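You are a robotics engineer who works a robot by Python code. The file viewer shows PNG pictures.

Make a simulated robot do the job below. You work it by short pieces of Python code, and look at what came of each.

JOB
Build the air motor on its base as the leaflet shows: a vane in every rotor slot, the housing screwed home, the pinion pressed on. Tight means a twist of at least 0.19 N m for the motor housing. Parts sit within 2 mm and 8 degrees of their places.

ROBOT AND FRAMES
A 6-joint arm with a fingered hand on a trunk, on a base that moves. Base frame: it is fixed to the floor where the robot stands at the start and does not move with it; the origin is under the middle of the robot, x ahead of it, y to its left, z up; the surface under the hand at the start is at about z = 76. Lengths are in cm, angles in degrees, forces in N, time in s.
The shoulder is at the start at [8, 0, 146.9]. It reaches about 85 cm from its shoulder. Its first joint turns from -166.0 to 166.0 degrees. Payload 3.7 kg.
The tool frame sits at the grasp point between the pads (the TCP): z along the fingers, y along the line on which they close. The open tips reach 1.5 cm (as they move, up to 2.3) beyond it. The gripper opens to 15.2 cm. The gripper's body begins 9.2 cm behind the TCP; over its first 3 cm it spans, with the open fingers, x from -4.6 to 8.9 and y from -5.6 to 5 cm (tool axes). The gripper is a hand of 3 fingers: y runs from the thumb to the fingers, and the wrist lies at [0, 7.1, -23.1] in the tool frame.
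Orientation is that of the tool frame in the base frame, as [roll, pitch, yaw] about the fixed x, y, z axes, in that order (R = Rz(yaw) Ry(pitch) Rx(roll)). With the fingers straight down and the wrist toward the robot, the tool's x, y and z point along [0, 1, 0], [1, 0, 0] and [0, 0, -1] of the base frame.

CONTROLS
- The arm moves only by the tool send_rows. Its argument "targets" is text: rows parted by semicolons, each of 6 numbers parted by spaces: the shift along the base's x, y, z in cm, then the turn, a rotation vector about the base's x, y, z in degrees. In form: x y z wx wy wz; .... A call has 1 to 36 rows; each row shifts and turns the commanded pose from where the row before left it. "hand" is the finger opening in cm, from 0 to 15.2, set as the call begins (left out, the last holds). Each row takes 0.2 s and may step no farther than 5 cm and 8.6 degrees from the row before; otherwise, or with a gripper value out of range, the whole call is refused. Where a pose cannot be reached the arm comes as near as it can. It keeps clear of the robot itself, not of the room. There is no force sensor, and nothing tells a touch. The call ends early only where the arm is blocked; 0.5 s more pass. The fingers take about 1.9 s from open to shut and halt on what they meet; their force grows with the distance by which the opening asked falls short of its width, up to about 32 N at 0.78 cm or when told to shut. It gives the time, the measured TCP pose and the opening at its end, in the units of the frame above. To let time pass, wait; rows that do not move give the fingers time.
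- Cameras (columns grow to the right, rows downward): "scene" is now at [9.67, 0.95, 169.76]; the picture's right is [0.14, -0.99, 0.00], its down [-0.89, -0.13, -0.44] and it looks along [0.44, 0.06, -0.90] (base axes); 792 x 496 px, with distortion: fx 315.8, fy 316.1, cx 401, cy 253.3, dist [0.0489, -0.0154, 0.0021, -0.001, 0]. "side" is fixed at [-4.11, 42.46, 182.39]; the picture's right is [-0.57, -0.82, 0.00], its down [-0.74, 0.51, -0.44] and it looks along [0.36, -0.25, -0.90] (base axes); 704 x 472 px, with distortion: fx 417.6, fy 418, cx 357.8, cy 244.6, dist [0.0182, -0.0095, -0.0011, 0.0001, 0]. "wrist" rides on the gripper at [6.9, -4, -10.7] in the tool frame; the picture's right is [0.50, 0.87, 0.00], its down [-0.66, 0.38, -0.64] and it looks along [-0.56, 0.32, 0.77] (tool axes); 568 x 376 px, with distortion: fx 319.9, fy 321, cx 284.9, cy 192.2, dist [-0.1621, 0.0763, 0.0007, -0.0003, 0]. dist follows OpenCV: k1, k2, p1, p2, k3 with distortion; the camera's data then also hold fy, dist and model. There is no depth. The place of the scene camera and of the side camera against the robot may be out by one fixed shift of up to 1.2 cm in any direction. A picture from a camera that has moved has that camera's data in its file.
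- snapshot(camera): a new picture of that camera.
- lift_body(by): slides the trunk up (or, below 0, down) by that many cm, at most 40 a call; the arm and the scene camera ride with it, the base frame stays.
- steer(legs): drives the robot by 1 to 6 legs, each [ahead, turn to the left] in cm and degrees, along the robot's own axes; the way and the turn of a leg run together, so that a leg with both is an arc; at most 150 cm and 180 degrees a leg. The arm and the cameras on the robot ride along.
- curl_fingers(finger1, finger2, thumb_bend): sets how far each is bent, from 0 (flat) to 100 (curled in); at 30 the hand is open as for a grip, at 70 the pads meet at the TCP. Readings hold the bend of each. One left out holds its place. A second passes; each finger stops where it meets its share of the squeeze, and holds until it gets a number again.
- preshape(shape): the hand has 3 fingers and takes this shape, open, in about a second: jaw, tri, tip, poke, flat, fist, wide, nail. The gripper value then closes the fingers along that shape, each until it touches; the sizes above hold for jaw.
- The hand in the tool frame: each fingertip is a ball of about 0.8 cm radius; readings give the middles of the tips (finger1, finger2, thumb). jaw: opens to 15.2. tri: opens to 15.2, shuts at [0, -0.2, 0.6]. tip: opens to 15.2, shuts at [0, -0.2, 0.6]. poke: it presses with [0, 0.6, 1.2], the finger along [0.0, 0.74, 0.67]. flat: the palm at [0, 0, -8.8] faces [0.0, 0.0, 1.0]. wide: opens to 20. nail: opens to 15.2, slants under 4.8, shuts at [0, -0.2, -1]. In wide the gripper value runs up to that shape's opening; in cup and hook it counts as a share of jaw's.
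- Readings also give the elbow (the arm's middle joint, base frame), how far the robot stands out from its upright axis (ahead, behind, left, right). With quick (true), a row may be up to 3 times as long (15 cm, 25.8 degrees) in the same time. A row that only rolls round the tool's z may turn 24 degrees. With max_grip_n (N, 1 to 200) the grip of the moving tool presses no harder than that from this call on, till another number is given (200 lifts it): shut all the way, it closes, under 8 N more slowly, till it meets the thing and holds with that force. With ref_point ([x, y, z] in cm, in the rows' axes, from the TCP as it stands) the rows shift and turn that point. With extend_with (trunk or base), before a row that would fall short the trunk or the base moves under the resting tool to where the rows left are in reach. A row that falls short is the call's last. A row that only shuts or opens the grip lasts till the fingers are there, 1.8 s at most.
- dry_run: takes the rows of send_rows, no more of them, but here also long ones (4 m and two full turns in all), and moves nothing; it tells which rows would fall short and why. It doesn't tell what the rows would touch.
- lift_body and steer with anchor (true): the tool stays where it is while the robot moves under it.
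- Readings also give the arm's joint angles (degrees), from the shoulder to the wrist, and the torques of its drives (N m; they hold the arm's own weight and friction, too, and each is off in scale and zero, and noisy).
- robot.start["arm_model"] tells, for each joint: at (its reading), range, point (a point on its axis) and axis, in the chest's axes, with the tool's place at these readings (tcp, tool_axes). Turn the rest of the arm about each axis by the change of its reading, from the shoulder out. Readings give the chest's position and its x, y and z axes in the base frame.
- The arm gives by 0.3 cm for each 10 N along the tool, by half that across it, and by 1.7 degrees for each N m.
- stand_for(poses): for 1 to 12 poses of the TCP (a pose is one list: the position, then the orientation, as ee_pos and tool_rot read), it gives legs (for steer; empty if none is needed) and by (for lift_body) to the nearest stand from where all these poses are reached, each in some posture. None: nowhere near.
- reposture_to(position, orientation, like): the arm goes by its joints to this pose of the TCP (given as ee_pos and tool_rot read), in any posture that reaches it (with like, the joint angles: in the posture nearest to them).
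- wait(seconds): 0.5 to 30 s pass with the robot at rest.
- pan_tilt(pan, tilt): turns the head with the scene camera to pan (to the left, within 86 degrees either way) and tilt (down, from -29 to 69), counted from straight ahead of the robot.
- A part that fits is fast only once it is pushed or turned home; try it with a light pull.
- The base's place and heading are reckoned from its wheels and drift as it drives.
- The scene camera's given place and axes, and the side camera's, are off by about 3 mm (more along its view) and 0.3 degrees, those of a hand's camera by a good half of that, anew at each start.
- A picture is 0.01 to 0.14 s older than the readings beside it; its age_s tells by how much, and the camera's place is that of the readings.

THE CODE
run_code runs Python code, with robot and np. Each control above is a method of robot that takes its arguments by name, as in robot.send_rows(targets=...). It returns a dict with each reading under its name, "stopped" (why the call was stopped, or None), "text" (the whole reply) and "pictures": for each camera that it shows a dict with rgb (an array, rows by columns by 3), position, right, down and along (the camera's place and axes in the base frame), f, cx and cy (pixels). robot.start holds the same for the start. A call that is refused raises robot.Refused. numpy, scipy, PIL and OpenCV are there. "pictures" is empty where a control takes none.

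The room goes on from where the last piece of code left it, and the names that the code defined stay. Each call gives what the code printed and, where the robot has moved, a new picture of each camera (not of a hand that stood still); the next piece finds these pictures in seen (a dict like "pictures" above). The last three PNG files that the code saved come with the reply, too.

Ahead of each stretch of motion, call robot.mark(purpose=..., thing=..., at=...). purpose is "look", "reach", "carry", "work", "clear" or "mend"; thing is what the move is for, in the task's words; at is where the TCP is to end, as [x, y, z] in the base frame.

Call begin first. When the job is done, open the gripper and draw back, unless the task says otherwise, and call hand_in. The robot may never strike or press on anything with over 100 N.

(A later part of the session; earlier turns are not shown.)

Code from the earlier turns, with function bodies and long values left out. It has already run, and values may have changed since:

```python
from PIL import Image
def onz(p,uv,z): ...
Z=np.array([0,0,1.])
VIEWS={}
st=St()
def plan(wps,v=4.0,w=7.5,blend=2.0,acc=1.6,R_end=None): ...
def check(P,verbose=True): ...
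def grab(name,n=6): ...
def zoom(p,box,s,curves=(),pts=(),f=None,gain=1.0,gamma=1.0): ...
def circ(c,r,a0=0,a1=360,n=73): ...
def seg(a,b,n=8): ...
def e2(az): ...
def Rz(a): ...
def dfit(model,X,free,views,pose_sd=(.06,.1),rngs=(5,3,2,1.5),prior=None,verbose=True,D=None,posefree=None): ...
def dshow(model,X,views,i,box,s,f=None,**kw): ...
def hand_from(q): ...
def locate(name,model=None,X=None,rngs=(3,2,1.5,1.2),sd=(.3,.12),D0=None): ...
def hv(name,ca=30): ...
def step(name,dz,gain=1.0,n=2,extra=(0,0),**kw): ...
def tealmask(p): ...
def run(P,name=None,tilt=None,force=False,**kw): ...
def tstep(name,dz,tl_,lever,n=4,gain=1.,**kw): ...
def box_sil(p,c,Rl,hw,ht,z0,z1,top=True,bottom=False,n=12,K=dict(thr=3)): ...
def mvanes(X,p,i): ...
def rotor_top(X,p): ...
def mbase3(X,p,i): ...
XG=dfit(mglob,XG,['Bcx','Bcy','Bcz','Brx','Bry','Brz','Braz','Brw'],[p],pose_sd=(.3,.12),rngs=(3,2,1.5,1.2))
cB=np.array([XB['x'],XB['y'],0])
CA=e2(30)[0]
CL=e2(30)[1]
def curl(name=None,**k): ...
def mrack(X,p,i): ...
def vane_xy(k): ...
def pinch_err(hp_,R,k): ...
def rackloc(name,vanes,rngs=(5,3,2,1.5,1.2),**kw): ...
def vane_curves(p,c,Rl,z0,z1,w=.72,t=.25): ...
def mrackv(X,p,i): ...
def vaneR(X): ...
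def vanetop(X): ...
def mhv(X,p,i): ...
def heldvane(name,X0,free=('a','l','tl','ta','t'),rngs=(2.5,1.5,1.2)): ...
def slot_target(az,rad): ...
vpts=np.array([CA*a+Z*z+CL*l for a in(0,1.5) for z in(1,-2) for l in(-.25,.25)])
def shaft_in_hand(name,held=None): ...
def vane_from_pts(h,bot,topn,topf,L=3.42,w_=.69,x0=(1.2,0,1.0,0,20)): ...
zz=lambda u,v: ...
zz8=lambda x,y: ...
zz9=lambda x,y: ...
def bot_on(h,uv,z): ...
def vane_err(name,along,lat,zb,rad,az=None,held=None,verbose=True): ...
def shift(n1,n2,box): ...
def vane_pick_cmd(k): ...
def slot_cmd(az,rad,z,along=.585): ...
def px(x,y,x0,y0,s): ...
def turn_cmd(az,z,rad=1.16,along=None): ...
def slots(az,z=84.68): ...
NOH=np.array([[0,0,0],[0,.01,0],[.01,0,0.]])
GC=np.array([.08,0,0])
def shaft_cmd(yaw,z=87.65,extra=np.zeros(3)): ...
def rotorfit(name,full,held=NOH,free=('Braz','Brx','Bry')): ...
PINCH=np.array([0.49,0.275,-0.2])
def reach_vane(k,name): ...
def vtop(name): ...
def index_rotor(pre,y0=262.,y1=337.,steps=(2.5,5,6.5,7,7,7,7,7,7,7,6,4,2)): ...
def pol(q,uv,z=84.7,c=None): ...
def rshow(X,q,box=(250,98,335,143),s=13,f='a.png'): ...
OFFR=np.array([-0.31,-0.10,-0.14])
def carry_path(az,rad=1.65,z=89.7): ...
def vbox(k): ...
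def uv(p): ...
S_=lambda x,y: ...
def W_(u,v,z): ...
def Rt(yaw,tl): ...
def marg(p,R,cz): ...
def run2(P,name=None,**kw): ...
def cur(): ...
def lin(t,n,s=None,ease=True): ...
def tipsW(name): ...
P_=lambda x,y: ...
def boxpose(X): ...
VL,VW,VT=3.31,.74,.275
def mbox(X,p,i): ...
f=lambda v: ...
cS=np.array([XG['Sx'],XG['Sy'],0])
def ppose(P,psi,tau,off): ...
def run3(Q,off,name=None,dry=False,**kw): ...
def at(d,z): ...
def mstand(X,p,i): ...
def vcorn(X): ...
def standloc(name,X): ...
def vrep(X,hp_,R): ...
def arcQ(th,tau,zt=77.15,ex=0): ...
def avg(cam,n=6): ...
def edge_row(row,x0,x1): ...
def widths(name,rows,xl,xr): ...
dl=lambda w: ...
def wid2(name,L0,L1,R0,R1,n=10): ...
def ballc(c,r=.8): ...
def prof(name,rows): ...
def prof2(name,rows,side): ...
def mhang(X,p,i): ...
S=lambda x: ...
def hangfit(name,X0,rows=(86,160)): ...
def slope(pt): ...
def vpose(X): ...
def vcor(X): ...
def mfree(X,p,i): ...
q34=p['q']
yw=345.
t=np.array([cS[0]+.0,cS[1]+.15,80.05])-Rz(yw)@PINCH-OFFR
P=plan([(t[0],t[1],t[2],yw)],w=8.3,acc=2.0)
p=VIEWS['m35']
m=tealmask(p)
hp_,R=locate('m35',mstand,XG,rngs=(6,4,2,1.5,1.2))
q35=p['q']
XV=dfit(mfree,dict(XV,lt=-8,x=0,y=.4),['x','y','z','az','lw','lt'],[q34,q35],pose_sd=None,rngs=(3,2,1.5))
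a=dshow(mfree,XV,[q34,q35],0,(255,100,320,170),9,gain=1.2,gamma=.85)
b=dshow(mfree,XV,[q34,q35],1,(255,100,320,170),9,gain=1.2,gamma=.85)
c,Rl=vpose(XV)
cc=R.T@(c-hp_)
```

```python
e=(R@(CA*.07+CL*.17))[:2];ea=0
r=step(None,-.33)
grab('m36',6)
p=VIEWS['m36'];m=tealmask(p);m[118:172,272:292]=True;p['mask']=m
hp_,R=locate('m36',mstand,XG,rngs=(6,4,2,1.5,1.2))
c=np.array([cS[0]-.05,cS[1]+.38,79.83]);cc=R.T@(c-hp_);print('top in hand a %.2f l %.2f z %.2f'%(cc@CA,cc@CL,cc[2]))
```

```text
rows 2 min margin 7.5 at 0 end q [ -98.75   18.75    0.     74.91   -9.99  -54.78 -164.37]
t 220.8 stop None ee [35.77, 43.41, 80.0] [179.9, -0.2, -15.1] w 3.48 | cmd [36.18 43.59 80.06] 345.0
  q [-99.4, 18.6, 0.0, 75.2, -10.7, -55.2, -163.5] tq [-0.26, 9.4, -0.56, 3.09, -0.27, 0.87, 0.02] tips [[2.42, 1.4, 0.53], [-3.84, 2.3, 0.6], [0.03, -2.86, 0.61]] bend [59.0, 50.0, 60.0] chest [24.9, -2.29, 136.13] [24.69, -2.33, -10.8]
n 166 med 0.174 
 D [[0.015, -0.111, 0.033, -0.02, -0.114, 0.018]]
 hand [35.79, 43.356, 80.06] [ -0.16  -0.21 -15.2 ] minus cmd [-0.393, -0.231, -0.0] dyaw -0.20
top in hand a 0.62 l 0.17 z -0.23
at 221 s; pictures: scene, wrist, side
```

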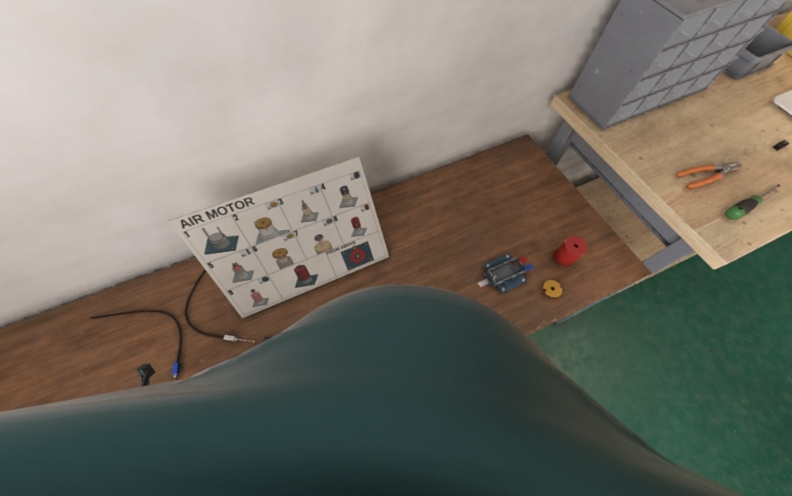

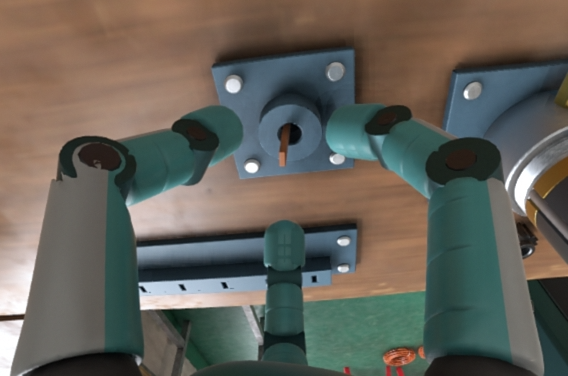

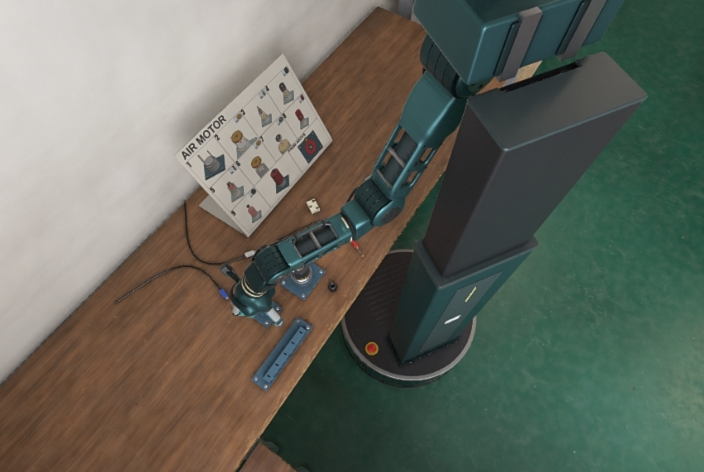

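```python
r=curl(None,finger1=70,thumb_bend=70)
grab('m37',8)
zoom(VIEWS['m37'],(250,100,330,190),8,gain=1.5,gamma=.75,f='/tmp/a.png')
```

```text
t 222.1 stop None ee [35.77, 43.36, 79.98] [179.8, -0.2, -15.1] w 0.54 | cmd [36.18 43.59 80.06] 345.0
  q [-99.4, 18.5, 0.0, 75.2, -10.7, -55.2, -163.5] tq [-0.16, 9.6, -0.42, 3.19, -0.18, 0.73, -0.04] tips [[1.31, 0.71, 0.82], [-3.84, 2.3, 0.6], [0.03, -0.78, 0.78]] bend [66.0, 50.0, 70.0] chest [24.9, -2.3, 136.13] [24.69, -2.33, -10.8]
at 222 s; pictures: scene, wrist, side, a.png
```

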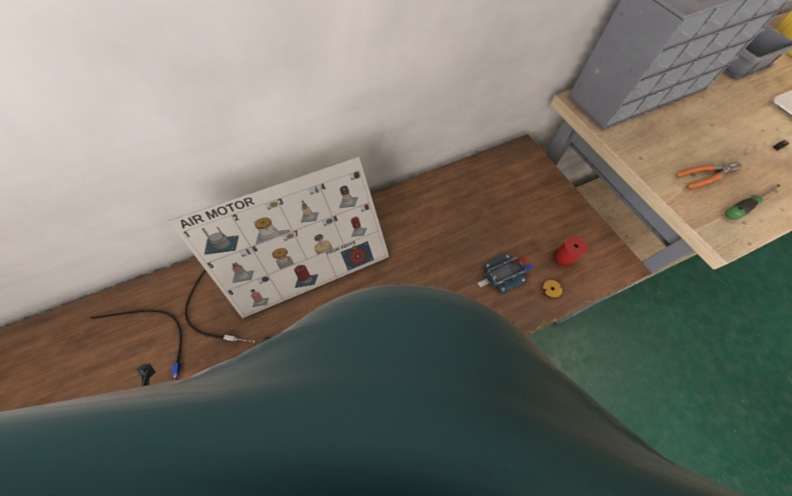

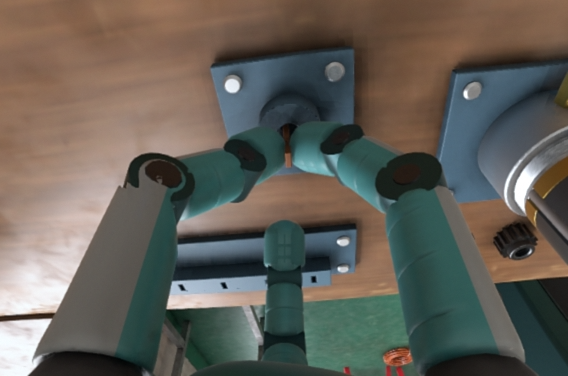

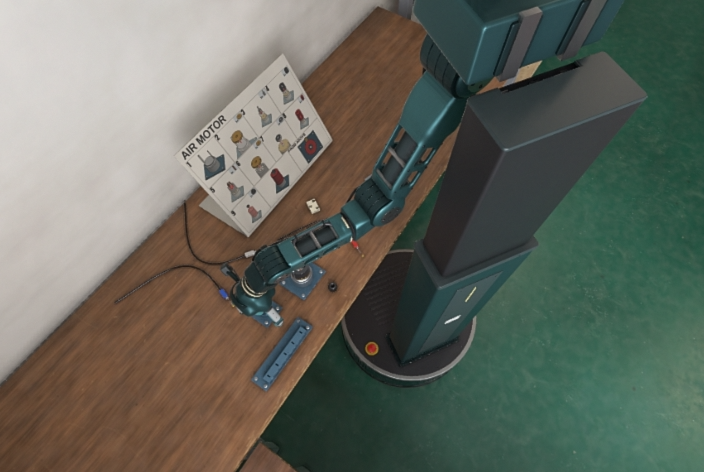

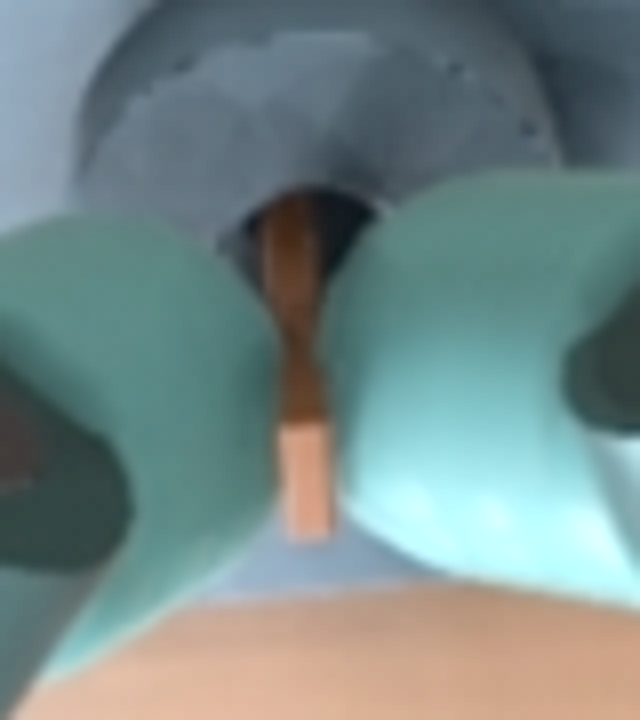

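```python
e=np.zeros(2);ea=0
P=np.array([[*st.p[:2],st.p[2]+d,st.yaw] for d in(0,0,.2,.55,.8)])
r=run(P);grab('m38',8)
a=zoom(VIEWS['m37'],(255,100,325,190),8,gain=1.5,gamma=.75);b=zoom(VIEWS['m38'],(255,100,325,190),8,gain=1.5,gamma=.75)
Image.fromarray(np.hstack([a,b])).save('/tmp/a.png')
```

```text
rows 5 min margin 7.3 at 4 end q [ -98.75   18.67    0.     76.78   -9.78  -56.53 -164.75]
t 223.7 stop None ee [35.76, 43.43, 80.8] [179.8, -0.2, -15.1] w 0.03 | cmd [36.18 43.59 80.86] 345.0
  q [-99.4, 18.5, 0.0, 77.0, -10.5, -56.9, -163.9] tq [-0.24, 10.07, -0.57, 3.22, -0.15, 0.66, -0.05] tips [[0.8, 0.59, 0.6], [-3.84, 2.3, 0.6], [0.03, -0.78, 0.78]] bend [69.0, 50.0, 70.0] chest [24.9, -2.31, 136.13] [24.69, -2.33, -10.8]
at 224 s; pictures: scene, wrist, side, a.png
```

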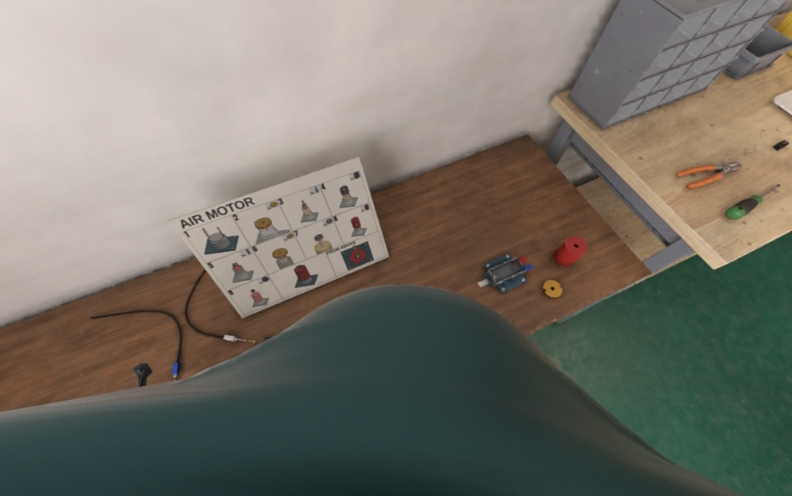

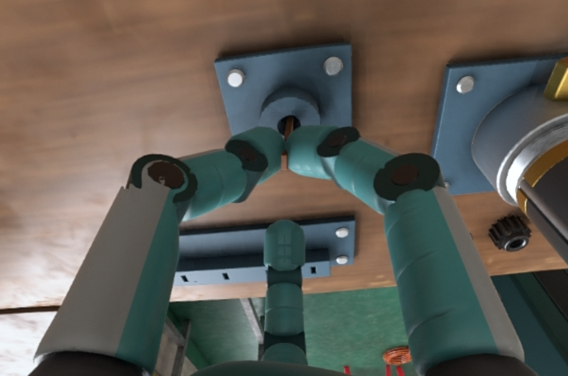

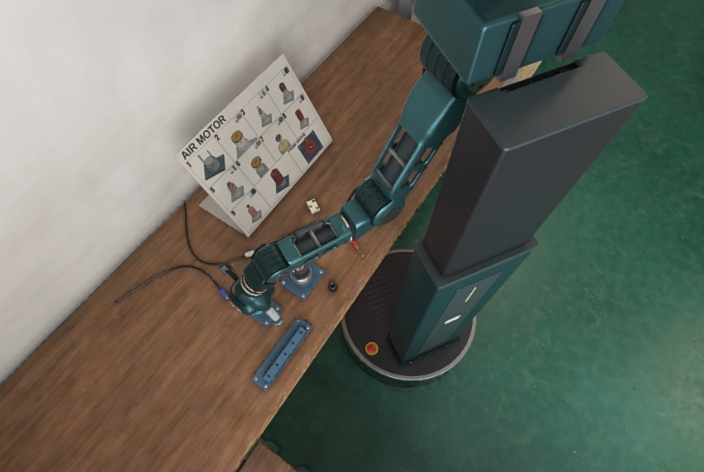

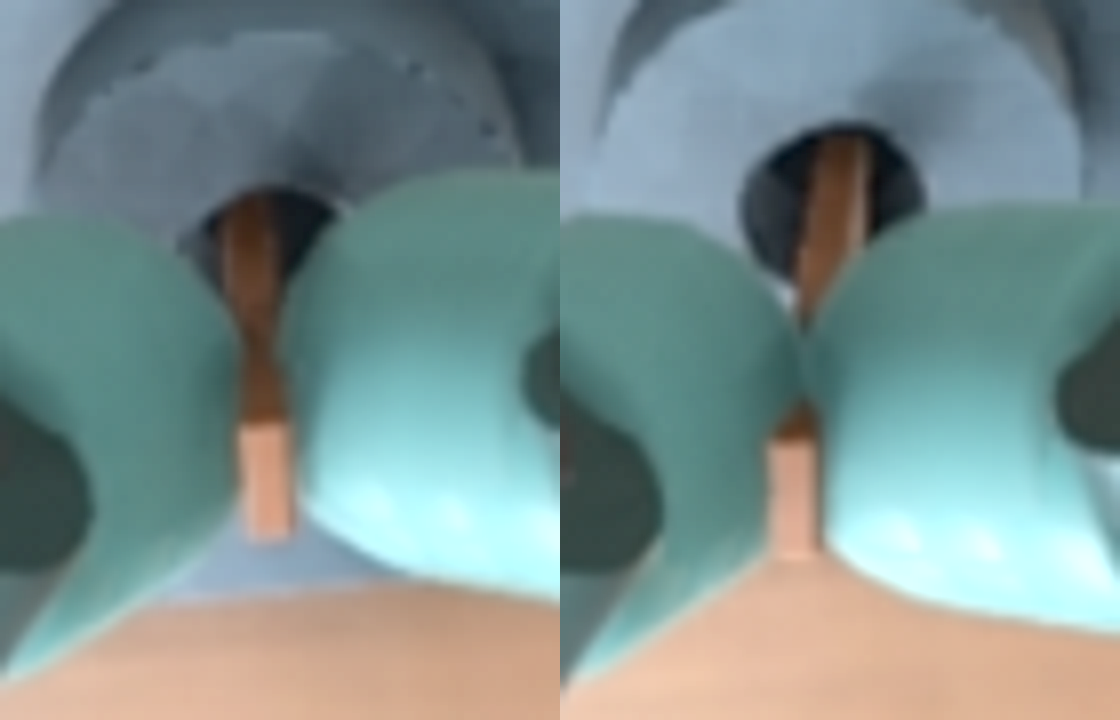

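```python
p=grab('m39',12)
zoom(p,(268,108,304,176),14,gain=1.7,gamma=.7,f='/tmp/a.png')
h=hv('m39')
for nm,pt,z in(('top front',px(793-560,440,255,100,8),-.2),('top back',px(797-560,560,255,100,8),-.2),('foot front',px(843-560,137,255,100,8),-3.55)):
    w=onz(h,pt,z);print(nm,pt,'a %.3f l %.3f'%(w@CA,w@CL))
print([k for k in VIEWS if k[0] in 'wxy'])
```

```text
top front (283.6875, 154.5625) a 0.841 l 0.049
top back (284.1875, 169.5625) a 0.092 l 0.030
foot front (289.9375, 116.6875) a 0.852 l -0.247
['w0', 'w1', 'w2', 'w3', 'w3b', 'w4', 'w5', 'w6', 'w7', 'w8', 'w8b', 'w9', 'w10', 'w11', 'w12', 'w13', 'w14', 'x1', 'x2', 'x3', 'x4', 'x5', 'x6', 'x7', 'x8a', 'x8b', 'x8c', 'x9', 'y1', 'y3', 'y3b', 'y3c', 'y4', 'y5', 'y6', 'y7', 'y8a', 'y8b', 'y8c', 'y8d']
at 224 s; pictures: a.png
```

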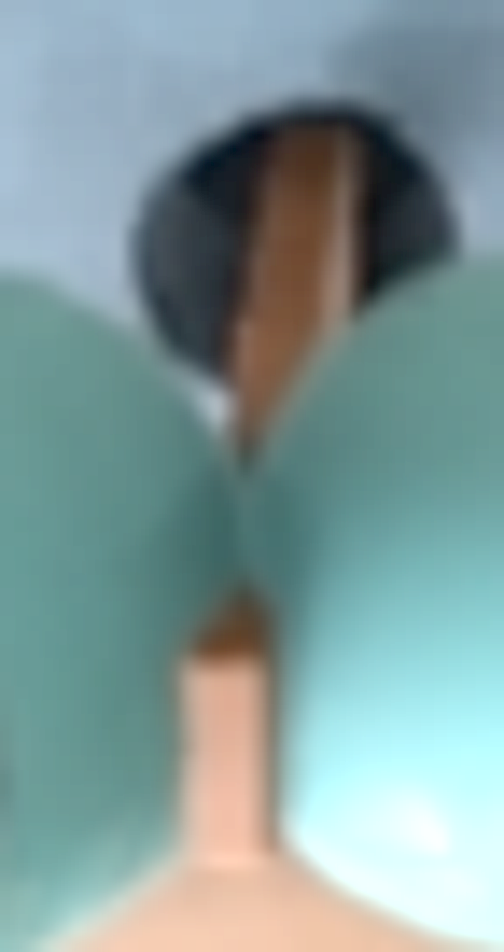

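```python
az5=-46.8
W=carry_path(az5,z=89.55)
C=slot_cmd(az5,1.65,89.55,along=.5);W[-1]=(*C,az5+330)
W[0]=(st.p[0],st.p[1],85.2,st.yaw-4);W[1]=(W[1][0],W[1][1],91,325);W[2]=(*W[2][:3],304)
robot.mark(purpose='carry',thing='vane 5',at=C.round(1).tolist())
P=plan(W,v=2.6,w=7,blend=1.8,acc=.9)
print(np.round(P,1))
tl=4.7*e2(az5)[0]
print(check(P))
```

```text
[[ 36.2  43.6  81.4 344.5]
 [ 36.2  43.6  82.9 343.2]
 [ 36.2  43.3  85.1 340.5]
 [ 36.3  42.   87.1 335.7]
 [ 36.3  40.5  89.  330.6]
 [ 36.4  38.8  90.7 325. ]
 [ 36.5  37.   91.7 318.5]
 [ 36.6  35.2  92.4 312. ]
 [ 36.9  33.4  93.  305.5]
 [ 38.1  31.5  93.  299.2]
 [ 39.7  29.8  92.6 293.2]
 [ 40.2  29.3  91.2 287.5]
 [ 40.   29.5  90.  284.3]
 [ 40.   29.5  89.6 283.2]]
rows 14 min margin 7.7 at 0 end q [-100.41    6.45    0.    113.51  -40.14 -104.46 -119.68]
7.730817148627466
at 224 s; pictures: none, as the robot has not moved
```

```python
r=run(P,tilt=tl);grab('z1',10)
zoom(VIEWS['z1'],(240,70,330,190),8,gain=1.5,gamma=.75,f='/tmp/a.png')
```

```text
rows 14 min margin 7.7 at 0 end q [-100.41    6.45    0.    113.51  -40.14 -104.46 -119.68]
t 226.8 stop None ee [39.92, 29.2, 89.45] [-176.0, 2.2, -76.9] w 0.04 | cmd [39.97 29.51 89.59] 283.2
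  q [-103.5, 3.6, 0.0, 115.3, -43.9, -102.1, -116.0] tq [-0.41, 6.0, -0.41, 2.72, -0.65, 0.35, 0.01] tips [[0.8, 0.59, 0.6], [-3.84, 2.3, 0.6], [0.03, -0.78, 0.78]] bend [69.0, 50.0, 70.0] chest [24.91, -2.3, 136.13] [24.69, -2.33, -10.8]
at 227 s; pictures: scene, wrist, side, a.png
```

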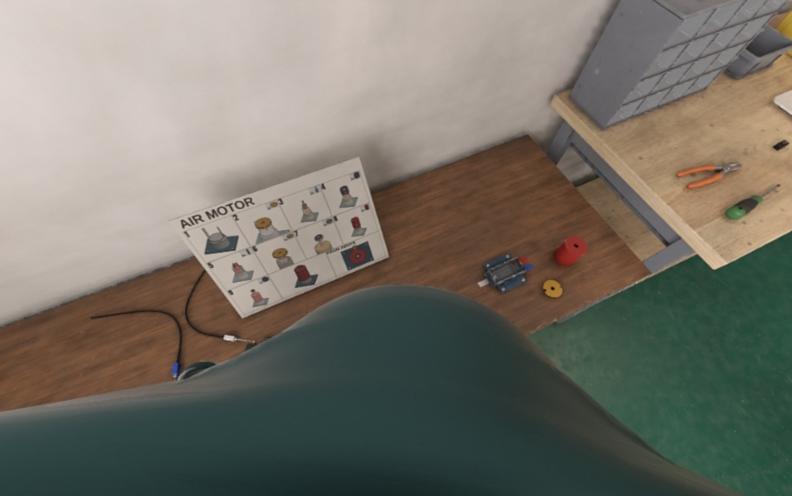

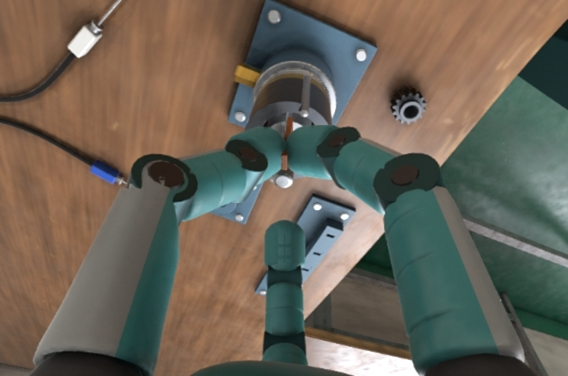

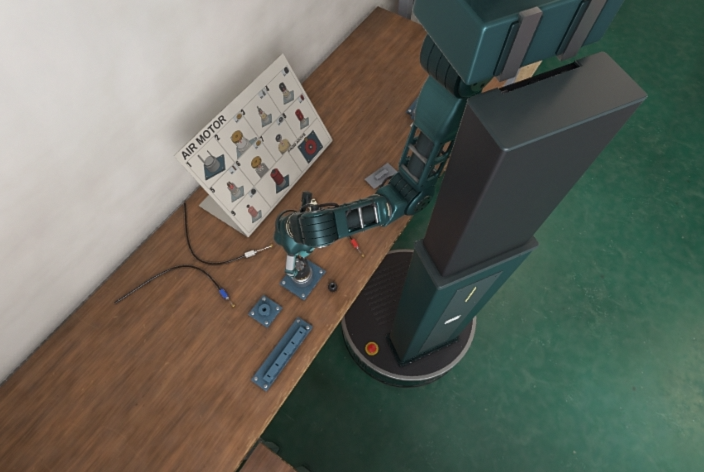

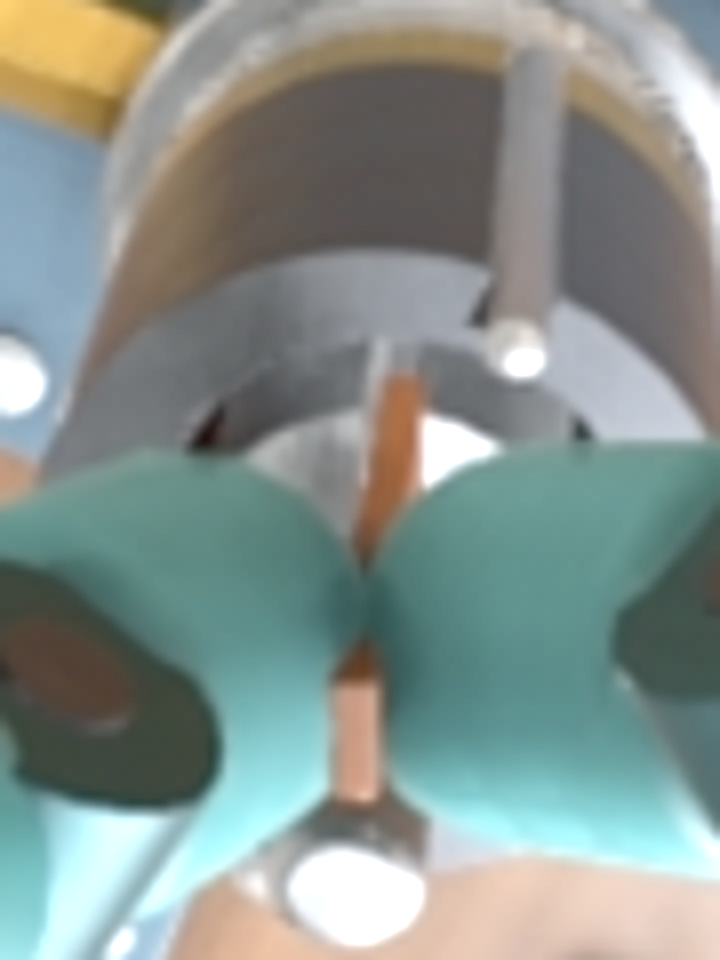

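```python
h=hv('z1');FZ=-3.57
w=onz(h,px(404,376,240,70,8),FZ);FA=w@CA-.345;FL=w@CL;print(FA,FL)
w=onz(h,px(356,682,240,70,8),-.2);print('top',w@CA-.37,w@CL)
print(vpts)
held=np.array([CA*(FA+a)+CL*(l+(FL if z<-1 else .04))+Z*z for a in(-.4,.4) for l in(-.2,.2) for z in(-.2,FZ)])
e,ea=vane_err('z1',FA,FL,FZ,1.17,az5,held=held)
q=VIEWS['z1']['q'];hp_,R=hand_from(q)
ax=R@(CA*(FA-(w@CA-.37))+CL*(FL-w@CL)+Z*(FZ+.2));u5,v5=e2(az5);print('lean radial %.1f lateral %.1f'%(np.degrees(ax@u5/3.37),np.degrees(ax@v5/3.37)))
c0=slot_target(az5,0)+Z*84.68
sl=[seg(c0+u5*.6+v5*s*.175,c0+u5*1.41+v5*s*.175,5) for s in(1,-1)]+[seg(c0+u5*1.41+v5*s*.175,c0+u5*1.41+v5*s*.175-Z*.8,5) for s in(1,-1)]
zoom(q,(268,100,312,150),14,sl+[circ(c0,1.41,0,360,60)],f='/tmp/a.png',gain=1.2,gamma=.85)
```

```text
0.5032430263123504 -0.2532199019075073
top 0.4590107092614639 0.03395459890093131
[[ 0.12 -0.22  1.  ]
 [-0.12  0.22  1.  ]
 [ 0.12 -0.22 -2.  ]
 [-0.12  0.22 -2.  ]
 [ 1.42  0.53  1.  ]
 [ 1.17  0.97  1.  ]
 [ 1.42  0.53 -2.  ]
 [ 1.17  0.97 -2.  ]]
n 183 med 0.099 
 D [[-0.048, -0.106, -0.04, 0.084, -0.195, 0.05]]
 hand [39.669, 29.198, 89.387] [  3.98   2.4  -76.92] minus cmd [-0.299, -0.31, -0.203] dyaw -0.12
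 foot z 85.807  err radial -0.697 lateral 0.155 az 0.20
lean radial 0.7 lateral -0.2
at 227 s; pictures: a.png
```

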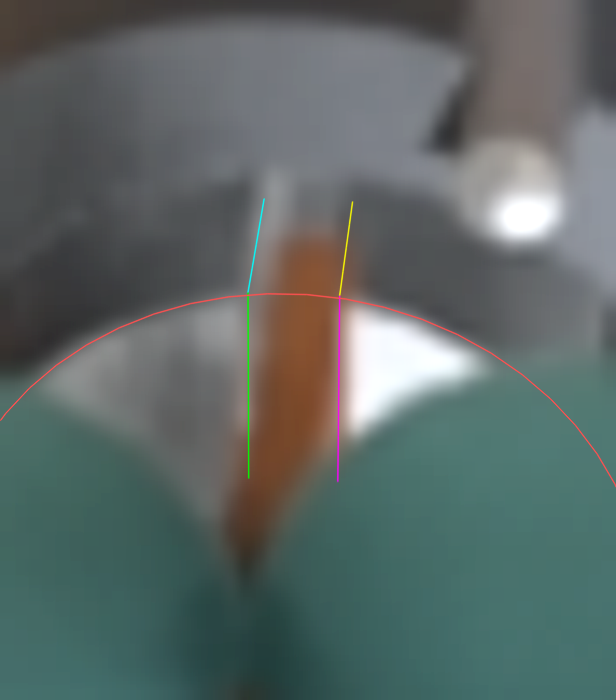

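```python
def slotview(name):
    q=VIEWS[name]['q'];return zoom(q,(268,100,312,160),14,sl+[circ(c0,1.41,0,360,60)],f='/tmp/a.png',gain=1.2,gamma=.85)
r=step('z2',-.9,n=3)
e,ea=vane_err('z2',FA,FL,FZ,1.17,az5,held=held);_=slotview('z2')
```

```text
rows 3 min margin 11.0 at 0 end q [-101.07    6.81    0.    110.95  -39.95 -103.03 -117.91]
t 227.8 stop None ee [39.46, 29.95, 88.53] [-176.0, 2.1, -76.8] w 0.04 | cmd [39.6  30.12 88.69] 283.4
  q [-104.1, 4.3, 0.0, 112.7, -43.8, -101.1, -114.2] tq [-0.63, 6.1, -0.49, 2.57, -0.6, 0.38, 0.03] tips [[0.8, 0.59, 0.6], [-3.84, 2.3, 0.6], [0.03, -0.78, 0.78]] bend [69.0, 50.0, 70.0] chest [24.9, -2.32, 136.13] [24.69, -2.33, -10.8]
n 205 med 0.109 
 D [[-0.03, -0.004, 0.056, 0.233, -0.052, 0.025]]
 hand [39.258, 29.865, 88.622] [  4.07   2.42 -76.89] minus cmd [-0.346, -0.257, -0.068] dyaw -0.29
 foot z 85.042  err radial 0.069 lateral -0.008 az 0.17
at 228 s; pictures: scene, wrist, side, a.png
```

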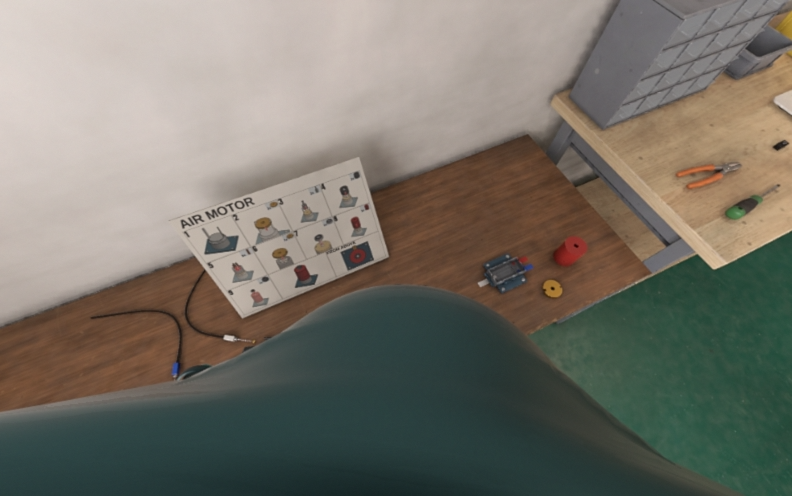

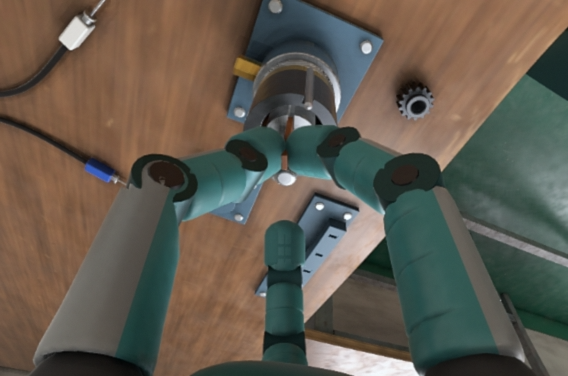

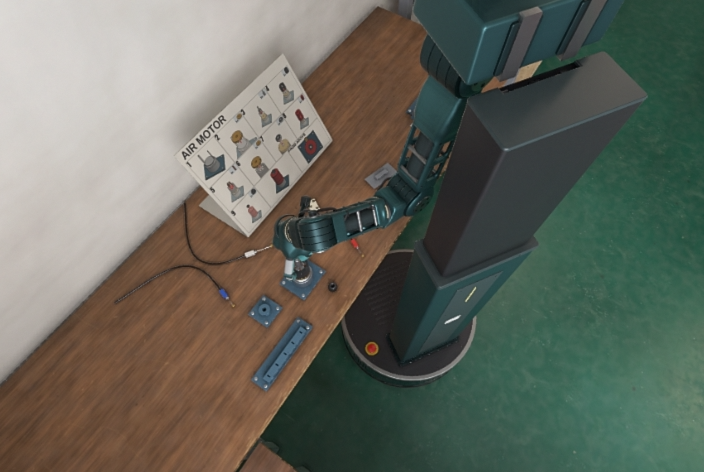

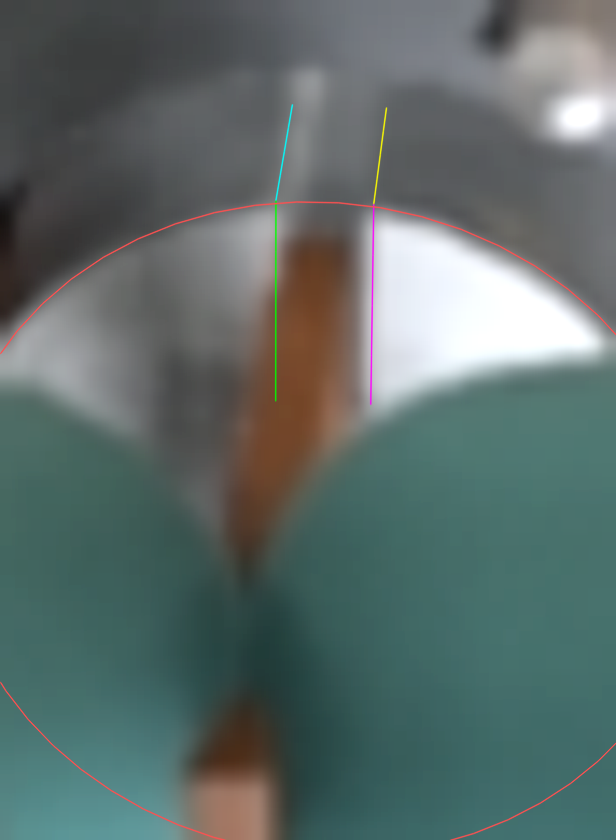

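```python
e=e*.7
r=step('z3',-1.15,n=4)
e,ea=vane_err('z3',FA,FL,FZ,1.17,az5,held=held)
zoom(VIEWS['z3']['q'],(262,100,312,176),11,sl,f='/tmp/a.png',gain=1.2,gamma=.85)
```

```text
rows 4 min margin 12.5 at 0 end q [-100.99    6.11    0.    109.2   -39.53 -101.01 -116.48]
t 229.0 stop None ee [39.29, 29.85, 87.47] [-176.0, 2.4, -76.3] w 0.04 | cmd [39.63 30.08 87.54] 283.6
  q [-104.1, 3.6, 0.0, 111.0, -43.4, -99.1, -112.9] tq [-0.28, 5.27, -0.45, 2.65, -0.57, 0.51, 0.0] tips [[0.8, 0.59, 0.6], [-3.84, 2.3, 0.6], [0.03, -0.78, 0.78]] bend [69.0, 50.0, 70.0] chest [24.9, -2.31, 136.13] [24.69, -2.33, -10.8]
n 195 med 0.082 
 D [[-0.098, 0.025, 0.065, 0.202, -0.108, -0.051]]
 hand [39.227, 29.872, 87.53] [  4.17   2.39 -76.41] minus cmd [-0.406, -0.211, -0.01] dyaw 0.01
 foot z 83.952  err radial 0.091 lateral 0.002 az -0.30
at 229 s; pictures: scene, wrist, side, a.png
```

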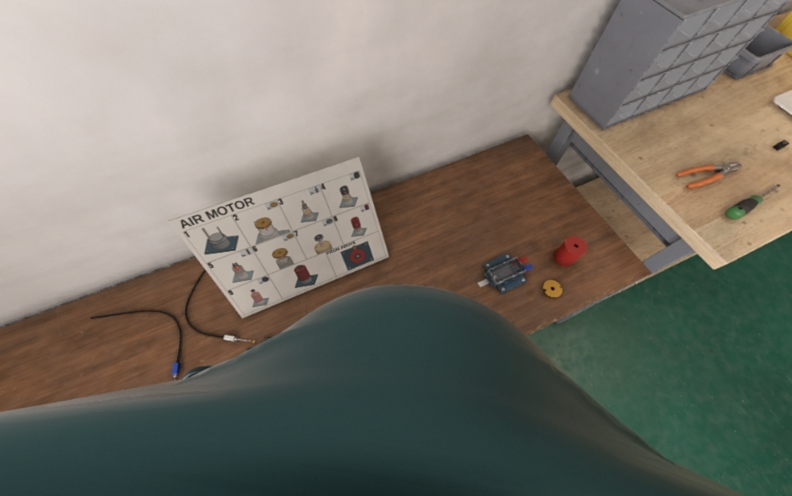

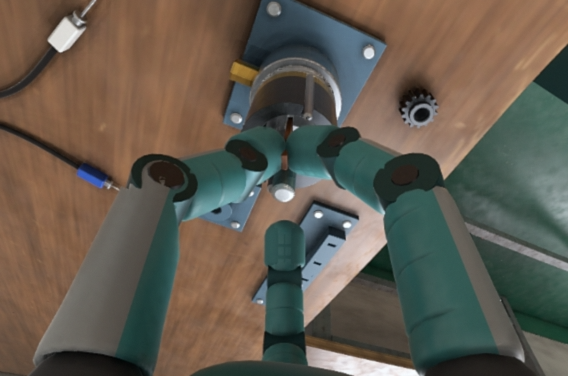

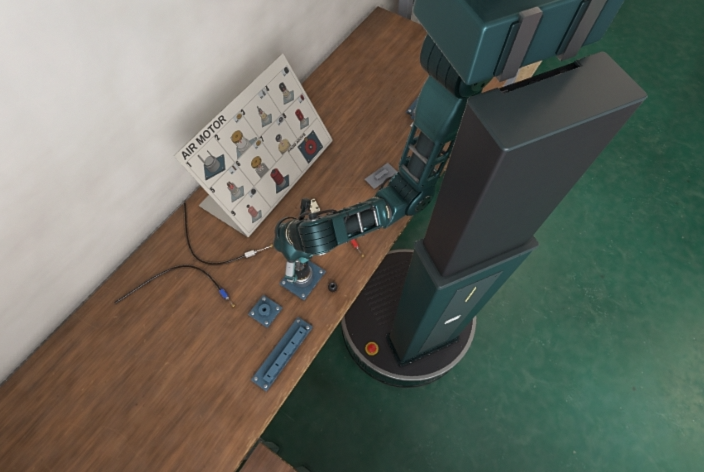

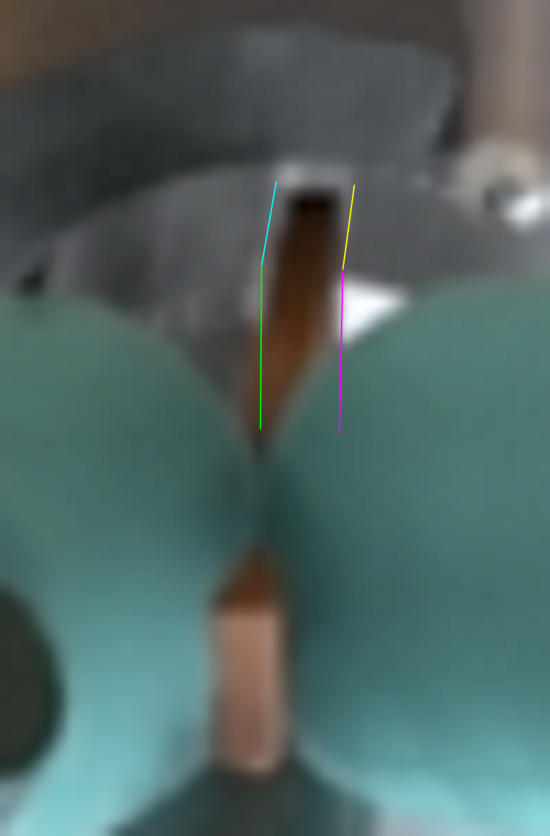

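```python
e=e*0;ea=0
r=step(None,-.45,n=2)
robot.mark(purpose='clear',thing='vane 5',at=st.p.round(1).tolist())
r=curl(None,finger1=65,finger2=62,thumb_bend=65)
grab('z4',10)
zoom(VIEWS['z4'],(240,90,330,220),7,f='/tmp/a.png',gain=1.6,gamma=.75)
```

```text
rows 2 min margin 14.4 at 0 end q [-100.99    5.88    0.    108.48  -39.42 -100.27 -115.87]
t 229.9 stop None ee [39.27, 29.88, 87.02] [-176.0, 2.3, -76.3] w 0.04 | cmd [39.63 30.08 87.09] 283.6
  q [-104.2, 3.4, 0.0, 110.0, -43.3, -98.3, -112.1] tq [0.03, 5.62, -0.5, 2.68, -0.49, 0.51, 0.01] tips [[0.8, 0.59, 0.6], [-3.84, 2.3, 0.6], [0.03, -0.78, 0.78]] bend [69.0, 50.0, 70.0] chest [24.9, -2.31, 136.13] [24.69, -2.33, -10.8]
t 231.1 stop None ee [39.25, 29.89, 87.02] [-176.0, 2.4, -76.3] w 1.5 | cmd [39.63 30.08 87.09] 283.6
  q [-104.2, 3.4, 0.0, 110.0, -43.2, -98.3, -112.0] tq [-0.18, 5.88, -0.48, 2.74, -0.82, 0.27, -0.09] tips [[1.4, 0.87, 0.58], [-2.52, 1.38, 0.78], [0.01, -1.79, 0.63]] bend [65.0, 59.0, 65.0] chest [24.88, -2.31, 136.13] [24.69, -2.33, -10.8]
at 231 s; pictures: scene, wrist, side, a.png
```

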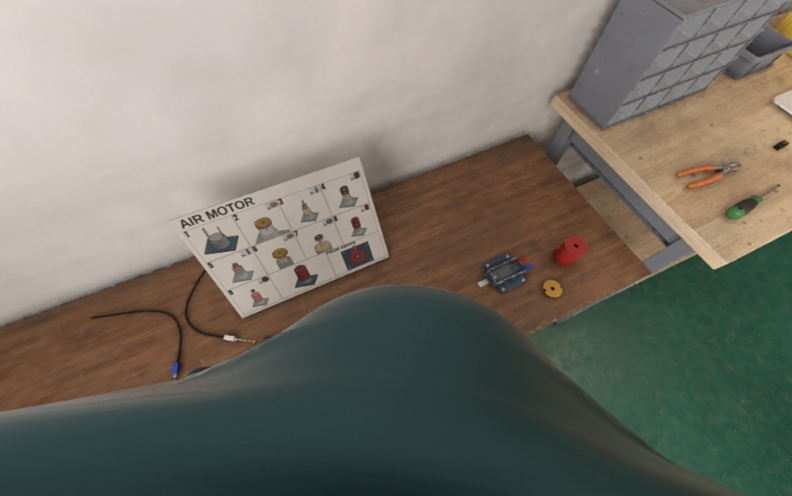

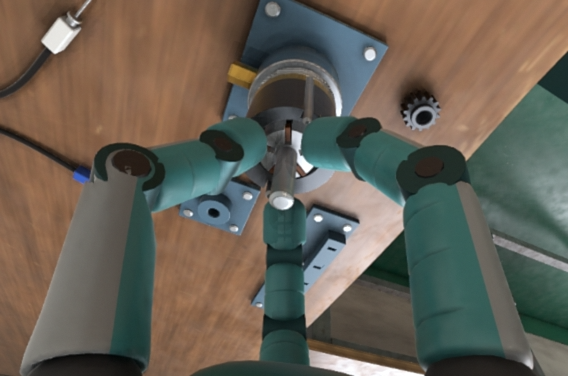

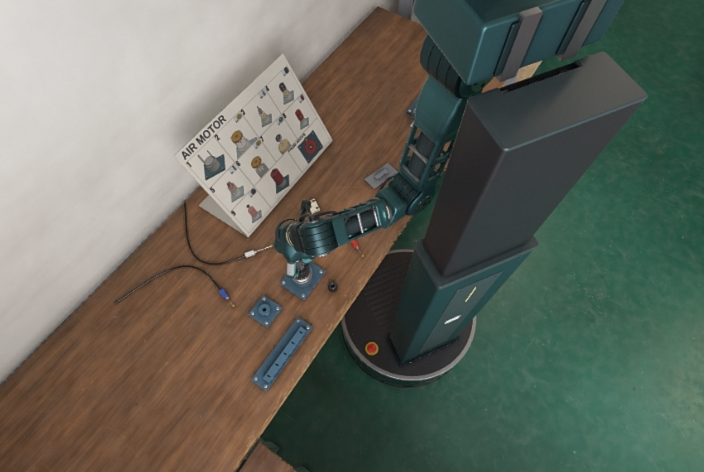

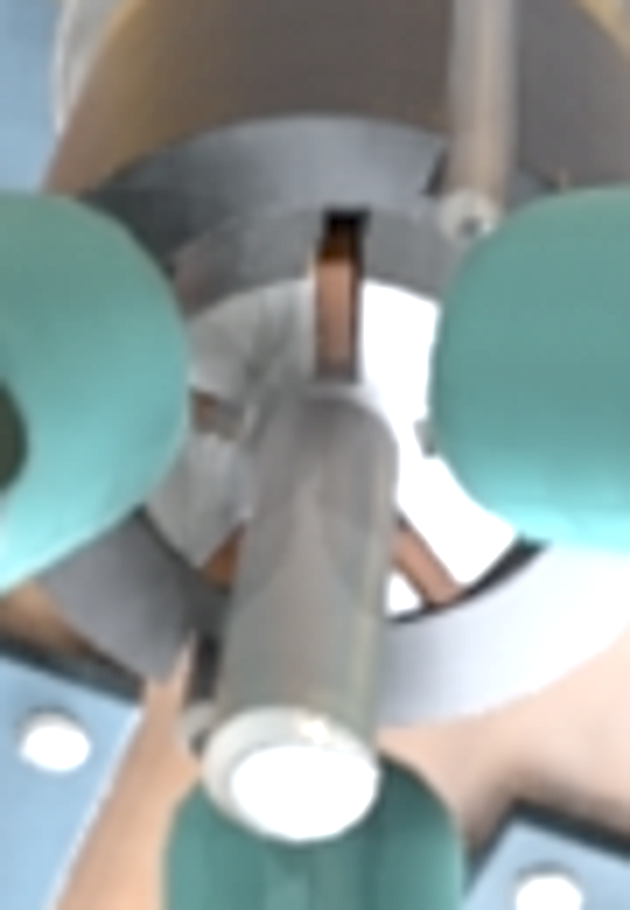

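```python
X=rotorfit('z4',1.0);q=VIEWS['z4']['q']
print({k:round(float(X[k]),3) for k in('Braz','Brx','Bry')})
c0=np.array([XG['Bx']+X['Brx'],XG['By']+X['Bry'],84.68])
def rr(x,y,z=84.62):
    w=onz(q,px(x,y,240,90,7),z)-c0;return round(float(np.hypot(*w[:2])),2),round(float(np.degrees(np.arctan2(w[1],w[0]))),1)
print('v5 out',rr(338,258),'in',rr(336,365),'slot end',rr(336,381,84.68))
print('v4 in',rr(215,414),'slot end',rr(243,422,84.68))
print('v2 out',rr(450,596),'v3 out',rr(218,577),'v1 slot end',rr(418,437,84.68),rr(436,440))
cs=[]
for k in range(5):
    a=X['Braz']+72*k;uu,vv=e2(a);cs+=[np.array([c0+uu*r_+vv*s*.14-Z*.06 for r_,s in((.66,1),(1.4,1),(1.4,-1),(.66,-1),(.66,1))])]
zoom(q,(258,115,325,185),12,cs,f='/tmp/a.png',gain=1.3,gamma=.8)
```

```text
Traceback (most recent call last):
  File "code27", line 32, in dfit
    for C,kw in model(X,q,i):
                ~~~~~^^^^^^^
  File "code52", line 12, in mglob
    B_=sub(X,'B');o=LV[p['lvl']](B_,p,i)
                    ~~~~~~~~~~~~^^^^^^^^
  File "code64", line 27, in mbase3
    for C,k in rotor_top(X,p):
               ~~~~~~~~~^^^^^
  File "code64", line 17, in rotor_top
    if k in X.get('full',()): continue
       ^^^^^^^^^^^^^^^^^^^^^
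TypeError: argument of type 'float' is not iterable
at 231 s; pictures: none, as the robot has not moved
```

```python
X=rotorfit('z4',(0,1,2,3,4),free=('Brx','Bry'));q=VIEWS['z4']['q']
print({k:round(float(X[k]),3) for k in('Braz','Brx','Bry')})
c0=np.array([XG['Bx']+X['Brx'],XG['By']+X['Bry'],84.68])
def rr(x,y,z=84.62):
    w=onz(q,px(x,y,240,90,7),z)-c0;return round(float(np.hypot(*w[:2])),2),round(float(np.degrees(np.arctan2(w[1],w[0]))),1)
print('v5 out',rr(338,258),'in',rr(336,365),'slot end',rr(336,381,84.68))
print('v4 in',rr(215,414),'slot end',rr(243,422,84.68))
print('v2 out',rr(450,596),'v3 out',rr(218,577),'v1 slot end',rr(418,437,84.68),rr(436,440))
cs=[]
for k in range(5):
    a=X['Braz']+72*k;uu,vv=e2(a);cs+=[np.array([c0+uu*r_+vv*s*.14-Z*.06 for r_,s in((.66,1),(1.4,1),(1.4,-1),(.66,-1),(.66,1))])]
_=zoom(q,(258,115,325,185),12,cs,f='/tmp/a.png',gain=1.3,gamma=.8)
```

```text
n 232 med 0.089 Brx=-0.048(0.011) Bry=0.108(0.013)
 D [[-0.101, -0.054, -0.05, 0.053, -0.095, -0.07]]
{'Braz': 25.224, 'Brx': -0.048, 'Bry': 0.108}
v5 out (1.52, -47.6) in (0.71, -48.3) slot end (0.62, -49.0)
v4 in (0.86, 24.7) slot end (0.66, 20.5)
v2 out (1.46, 169.6) v3 out (1.39, 97.0) v1 slot end (0.63, -117.6) (0.73, -124.9)
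at 231 s; pictures: a.png
```

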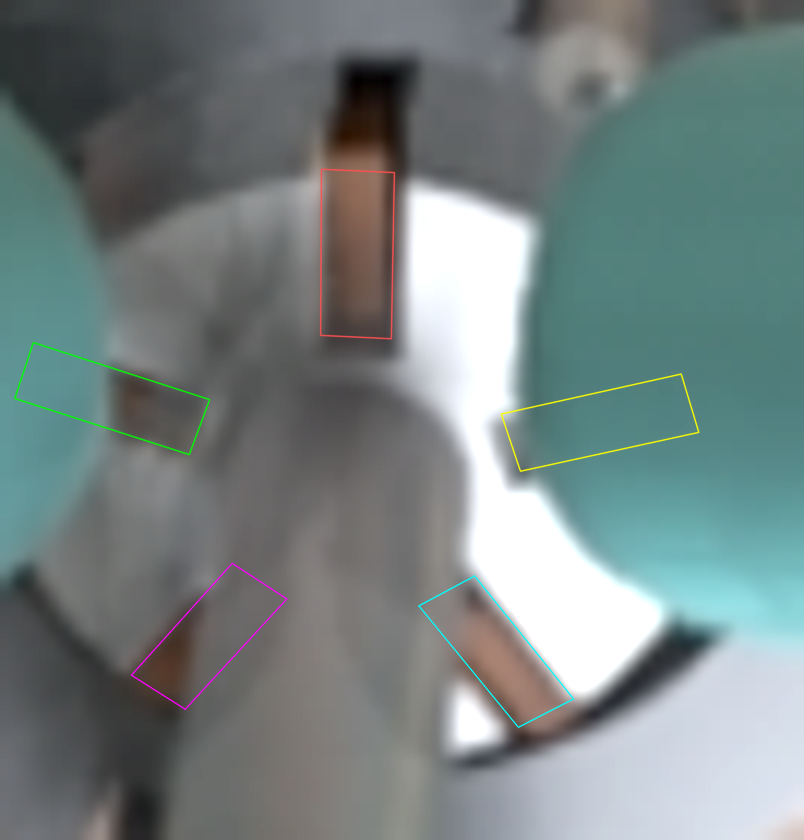

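```python
XG['Brx'],XG['Bry']=-.055,.075
t=shaft_cmd(267.)
robot.mark(purpose='reach',thing='rotor shaft',at=t[:3].round(1).tolist())
s=np.r_[st.p,st.yaw];r=run(np.array([s+(t-s)*f for f in(.25,.6,.88,1)]),'z5',tilt=[0,0,0],max_grip_n=16)
hp_,R,s=shaft_in_hand('z5',held=NOH);print(s,GC)
```

```text
rows 4 min margin 4.1 at 3 end q [-102.02    9.98    0.    104.32  -43.33 -110.87 -103.35]
t 232.4 stop None ee [38.9, 30.15, 87.51] [179.9, 0.1, -93.1] w 1.53 | cmd [39.18 30.44 87.65] 267.0
  q [-102.7, 9.5, 0.0, 104.8, -43.3, -111.3, -102.7] tq [-0.03, 7.26, -0.51, 2.48, -0.55, 0.33, -0.07] tips [[1.4, 0.87, 0.58], [-2.03, 1.22, 0.59], [0.01, -1.79, 0.63]] bend [65.0, 62.0, 65.0] chest [24.89, -2.3, 136.13] [24.69, -2.33, -10.8]
n 265 med 0.150 
 D [[-0.05, -0.148, 0.064, 0.287, -0.242, -0.026]]
 hand [38.726, 30.2, 87.577] [  0.03   0.38 -93.15] minus cmd [-0.457, -0.244, -0.073] dyaw -0.15
 shaft top in hand: along -0.073 lat 0.209 z 0.502
[-0.17  0.14  0.5 ] [0.08 0.   0.  ]
at 232 s; pictures: scene, wrist, side
```

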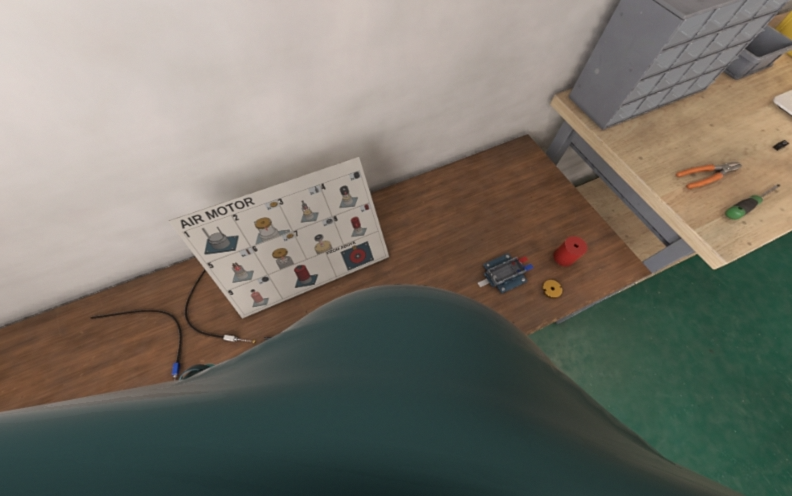

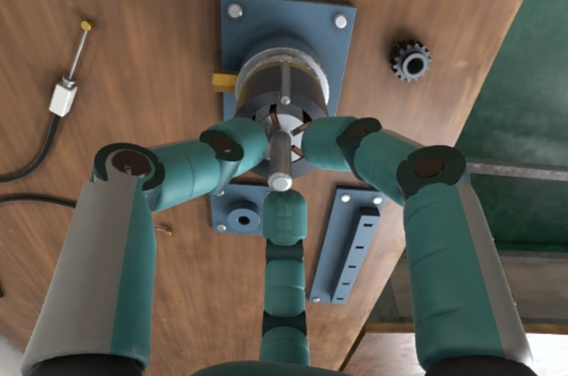

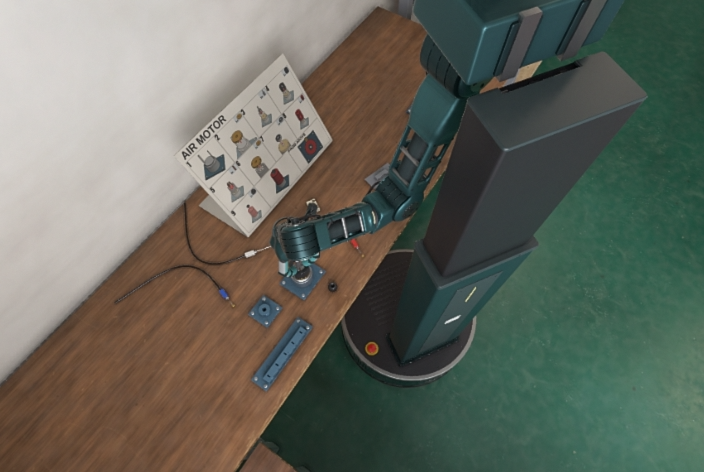

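```python
ex0=np.array([.22,.2,0]);ex1=np.array([.08,.03,0])
run(np.array([shaft_cmd(267,extra=ex0)]))
r=curl('z6',finger1=69,finger2=69,thumb_bend=69)
hp_,R,s=shaft_in_hand('z6',held=NOH);print(s,'grip centre',hp_+R@GC-cB)
```

```text
rows 1 min margin 4.4 at 0 end q [-101.68   10.29    0.    103.9   -43.25 -110.57 -103.52]
t 232.9 stop None ee [39.13, 30.44, 87.55] [179.9, 0.1, -93.0] w 1.53 | cmd [39.4  30.64 87.65] 267.0
  q [-102.2, 9.9, 0.0, 104.3, -43.2, -110.8, -103.0] tq [-0.12, 7.31, -0.51, 2.49, -0.48, 0.27, -0.06] tips [[1.4, 0.87, 0.58], [-2.03, 1.22, 0.59], [0.01, -1.79, 0.63]] bend [65.0, 62.0, 65.0] chest [24.9, -2.31, 136.13] [24.69, -2.33, -10.8]
t 234.2 stop None ee [39.02, 30.35, 87.63] [179.9, 0.1, -93.0] w 0.37 | cmd [39.4  30.64 87.65] 267.0
  q [-102.3, 9.8, 0.0, 104.4, -43.2, -110.9, -103.1] tq [-0.24, 7.52, -0.28, 2.48, -0.5, 0.69, 0.09] tips [[0.83, 0.42, 0.81], [-0.94, 0.59, 0.73], [0.02, -1.17, 0.72]] bend [68.0, 68.0, 69.0] chest [25.0, -2.41, 135.99] [24.69, -2.33, -10.8]
n 178 med 0.146 
 D [[0.004, -0.134, -0.038, 0.186, -0.172, -0.027]]
 hand [38.963, 30.353, 87.598] [  0.04   0.32 -93.  ] minus cmd [-0.44, -0.291, -0.052] dyaw 0.00
 shaft top in hand: along -0.043 lat -0.072 z 0.482
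[-0.   -0.08  0.48] grip centre [ 0.03 -0.01 87.6 ]
at 234 s; pictures: scene, wrist, side
```

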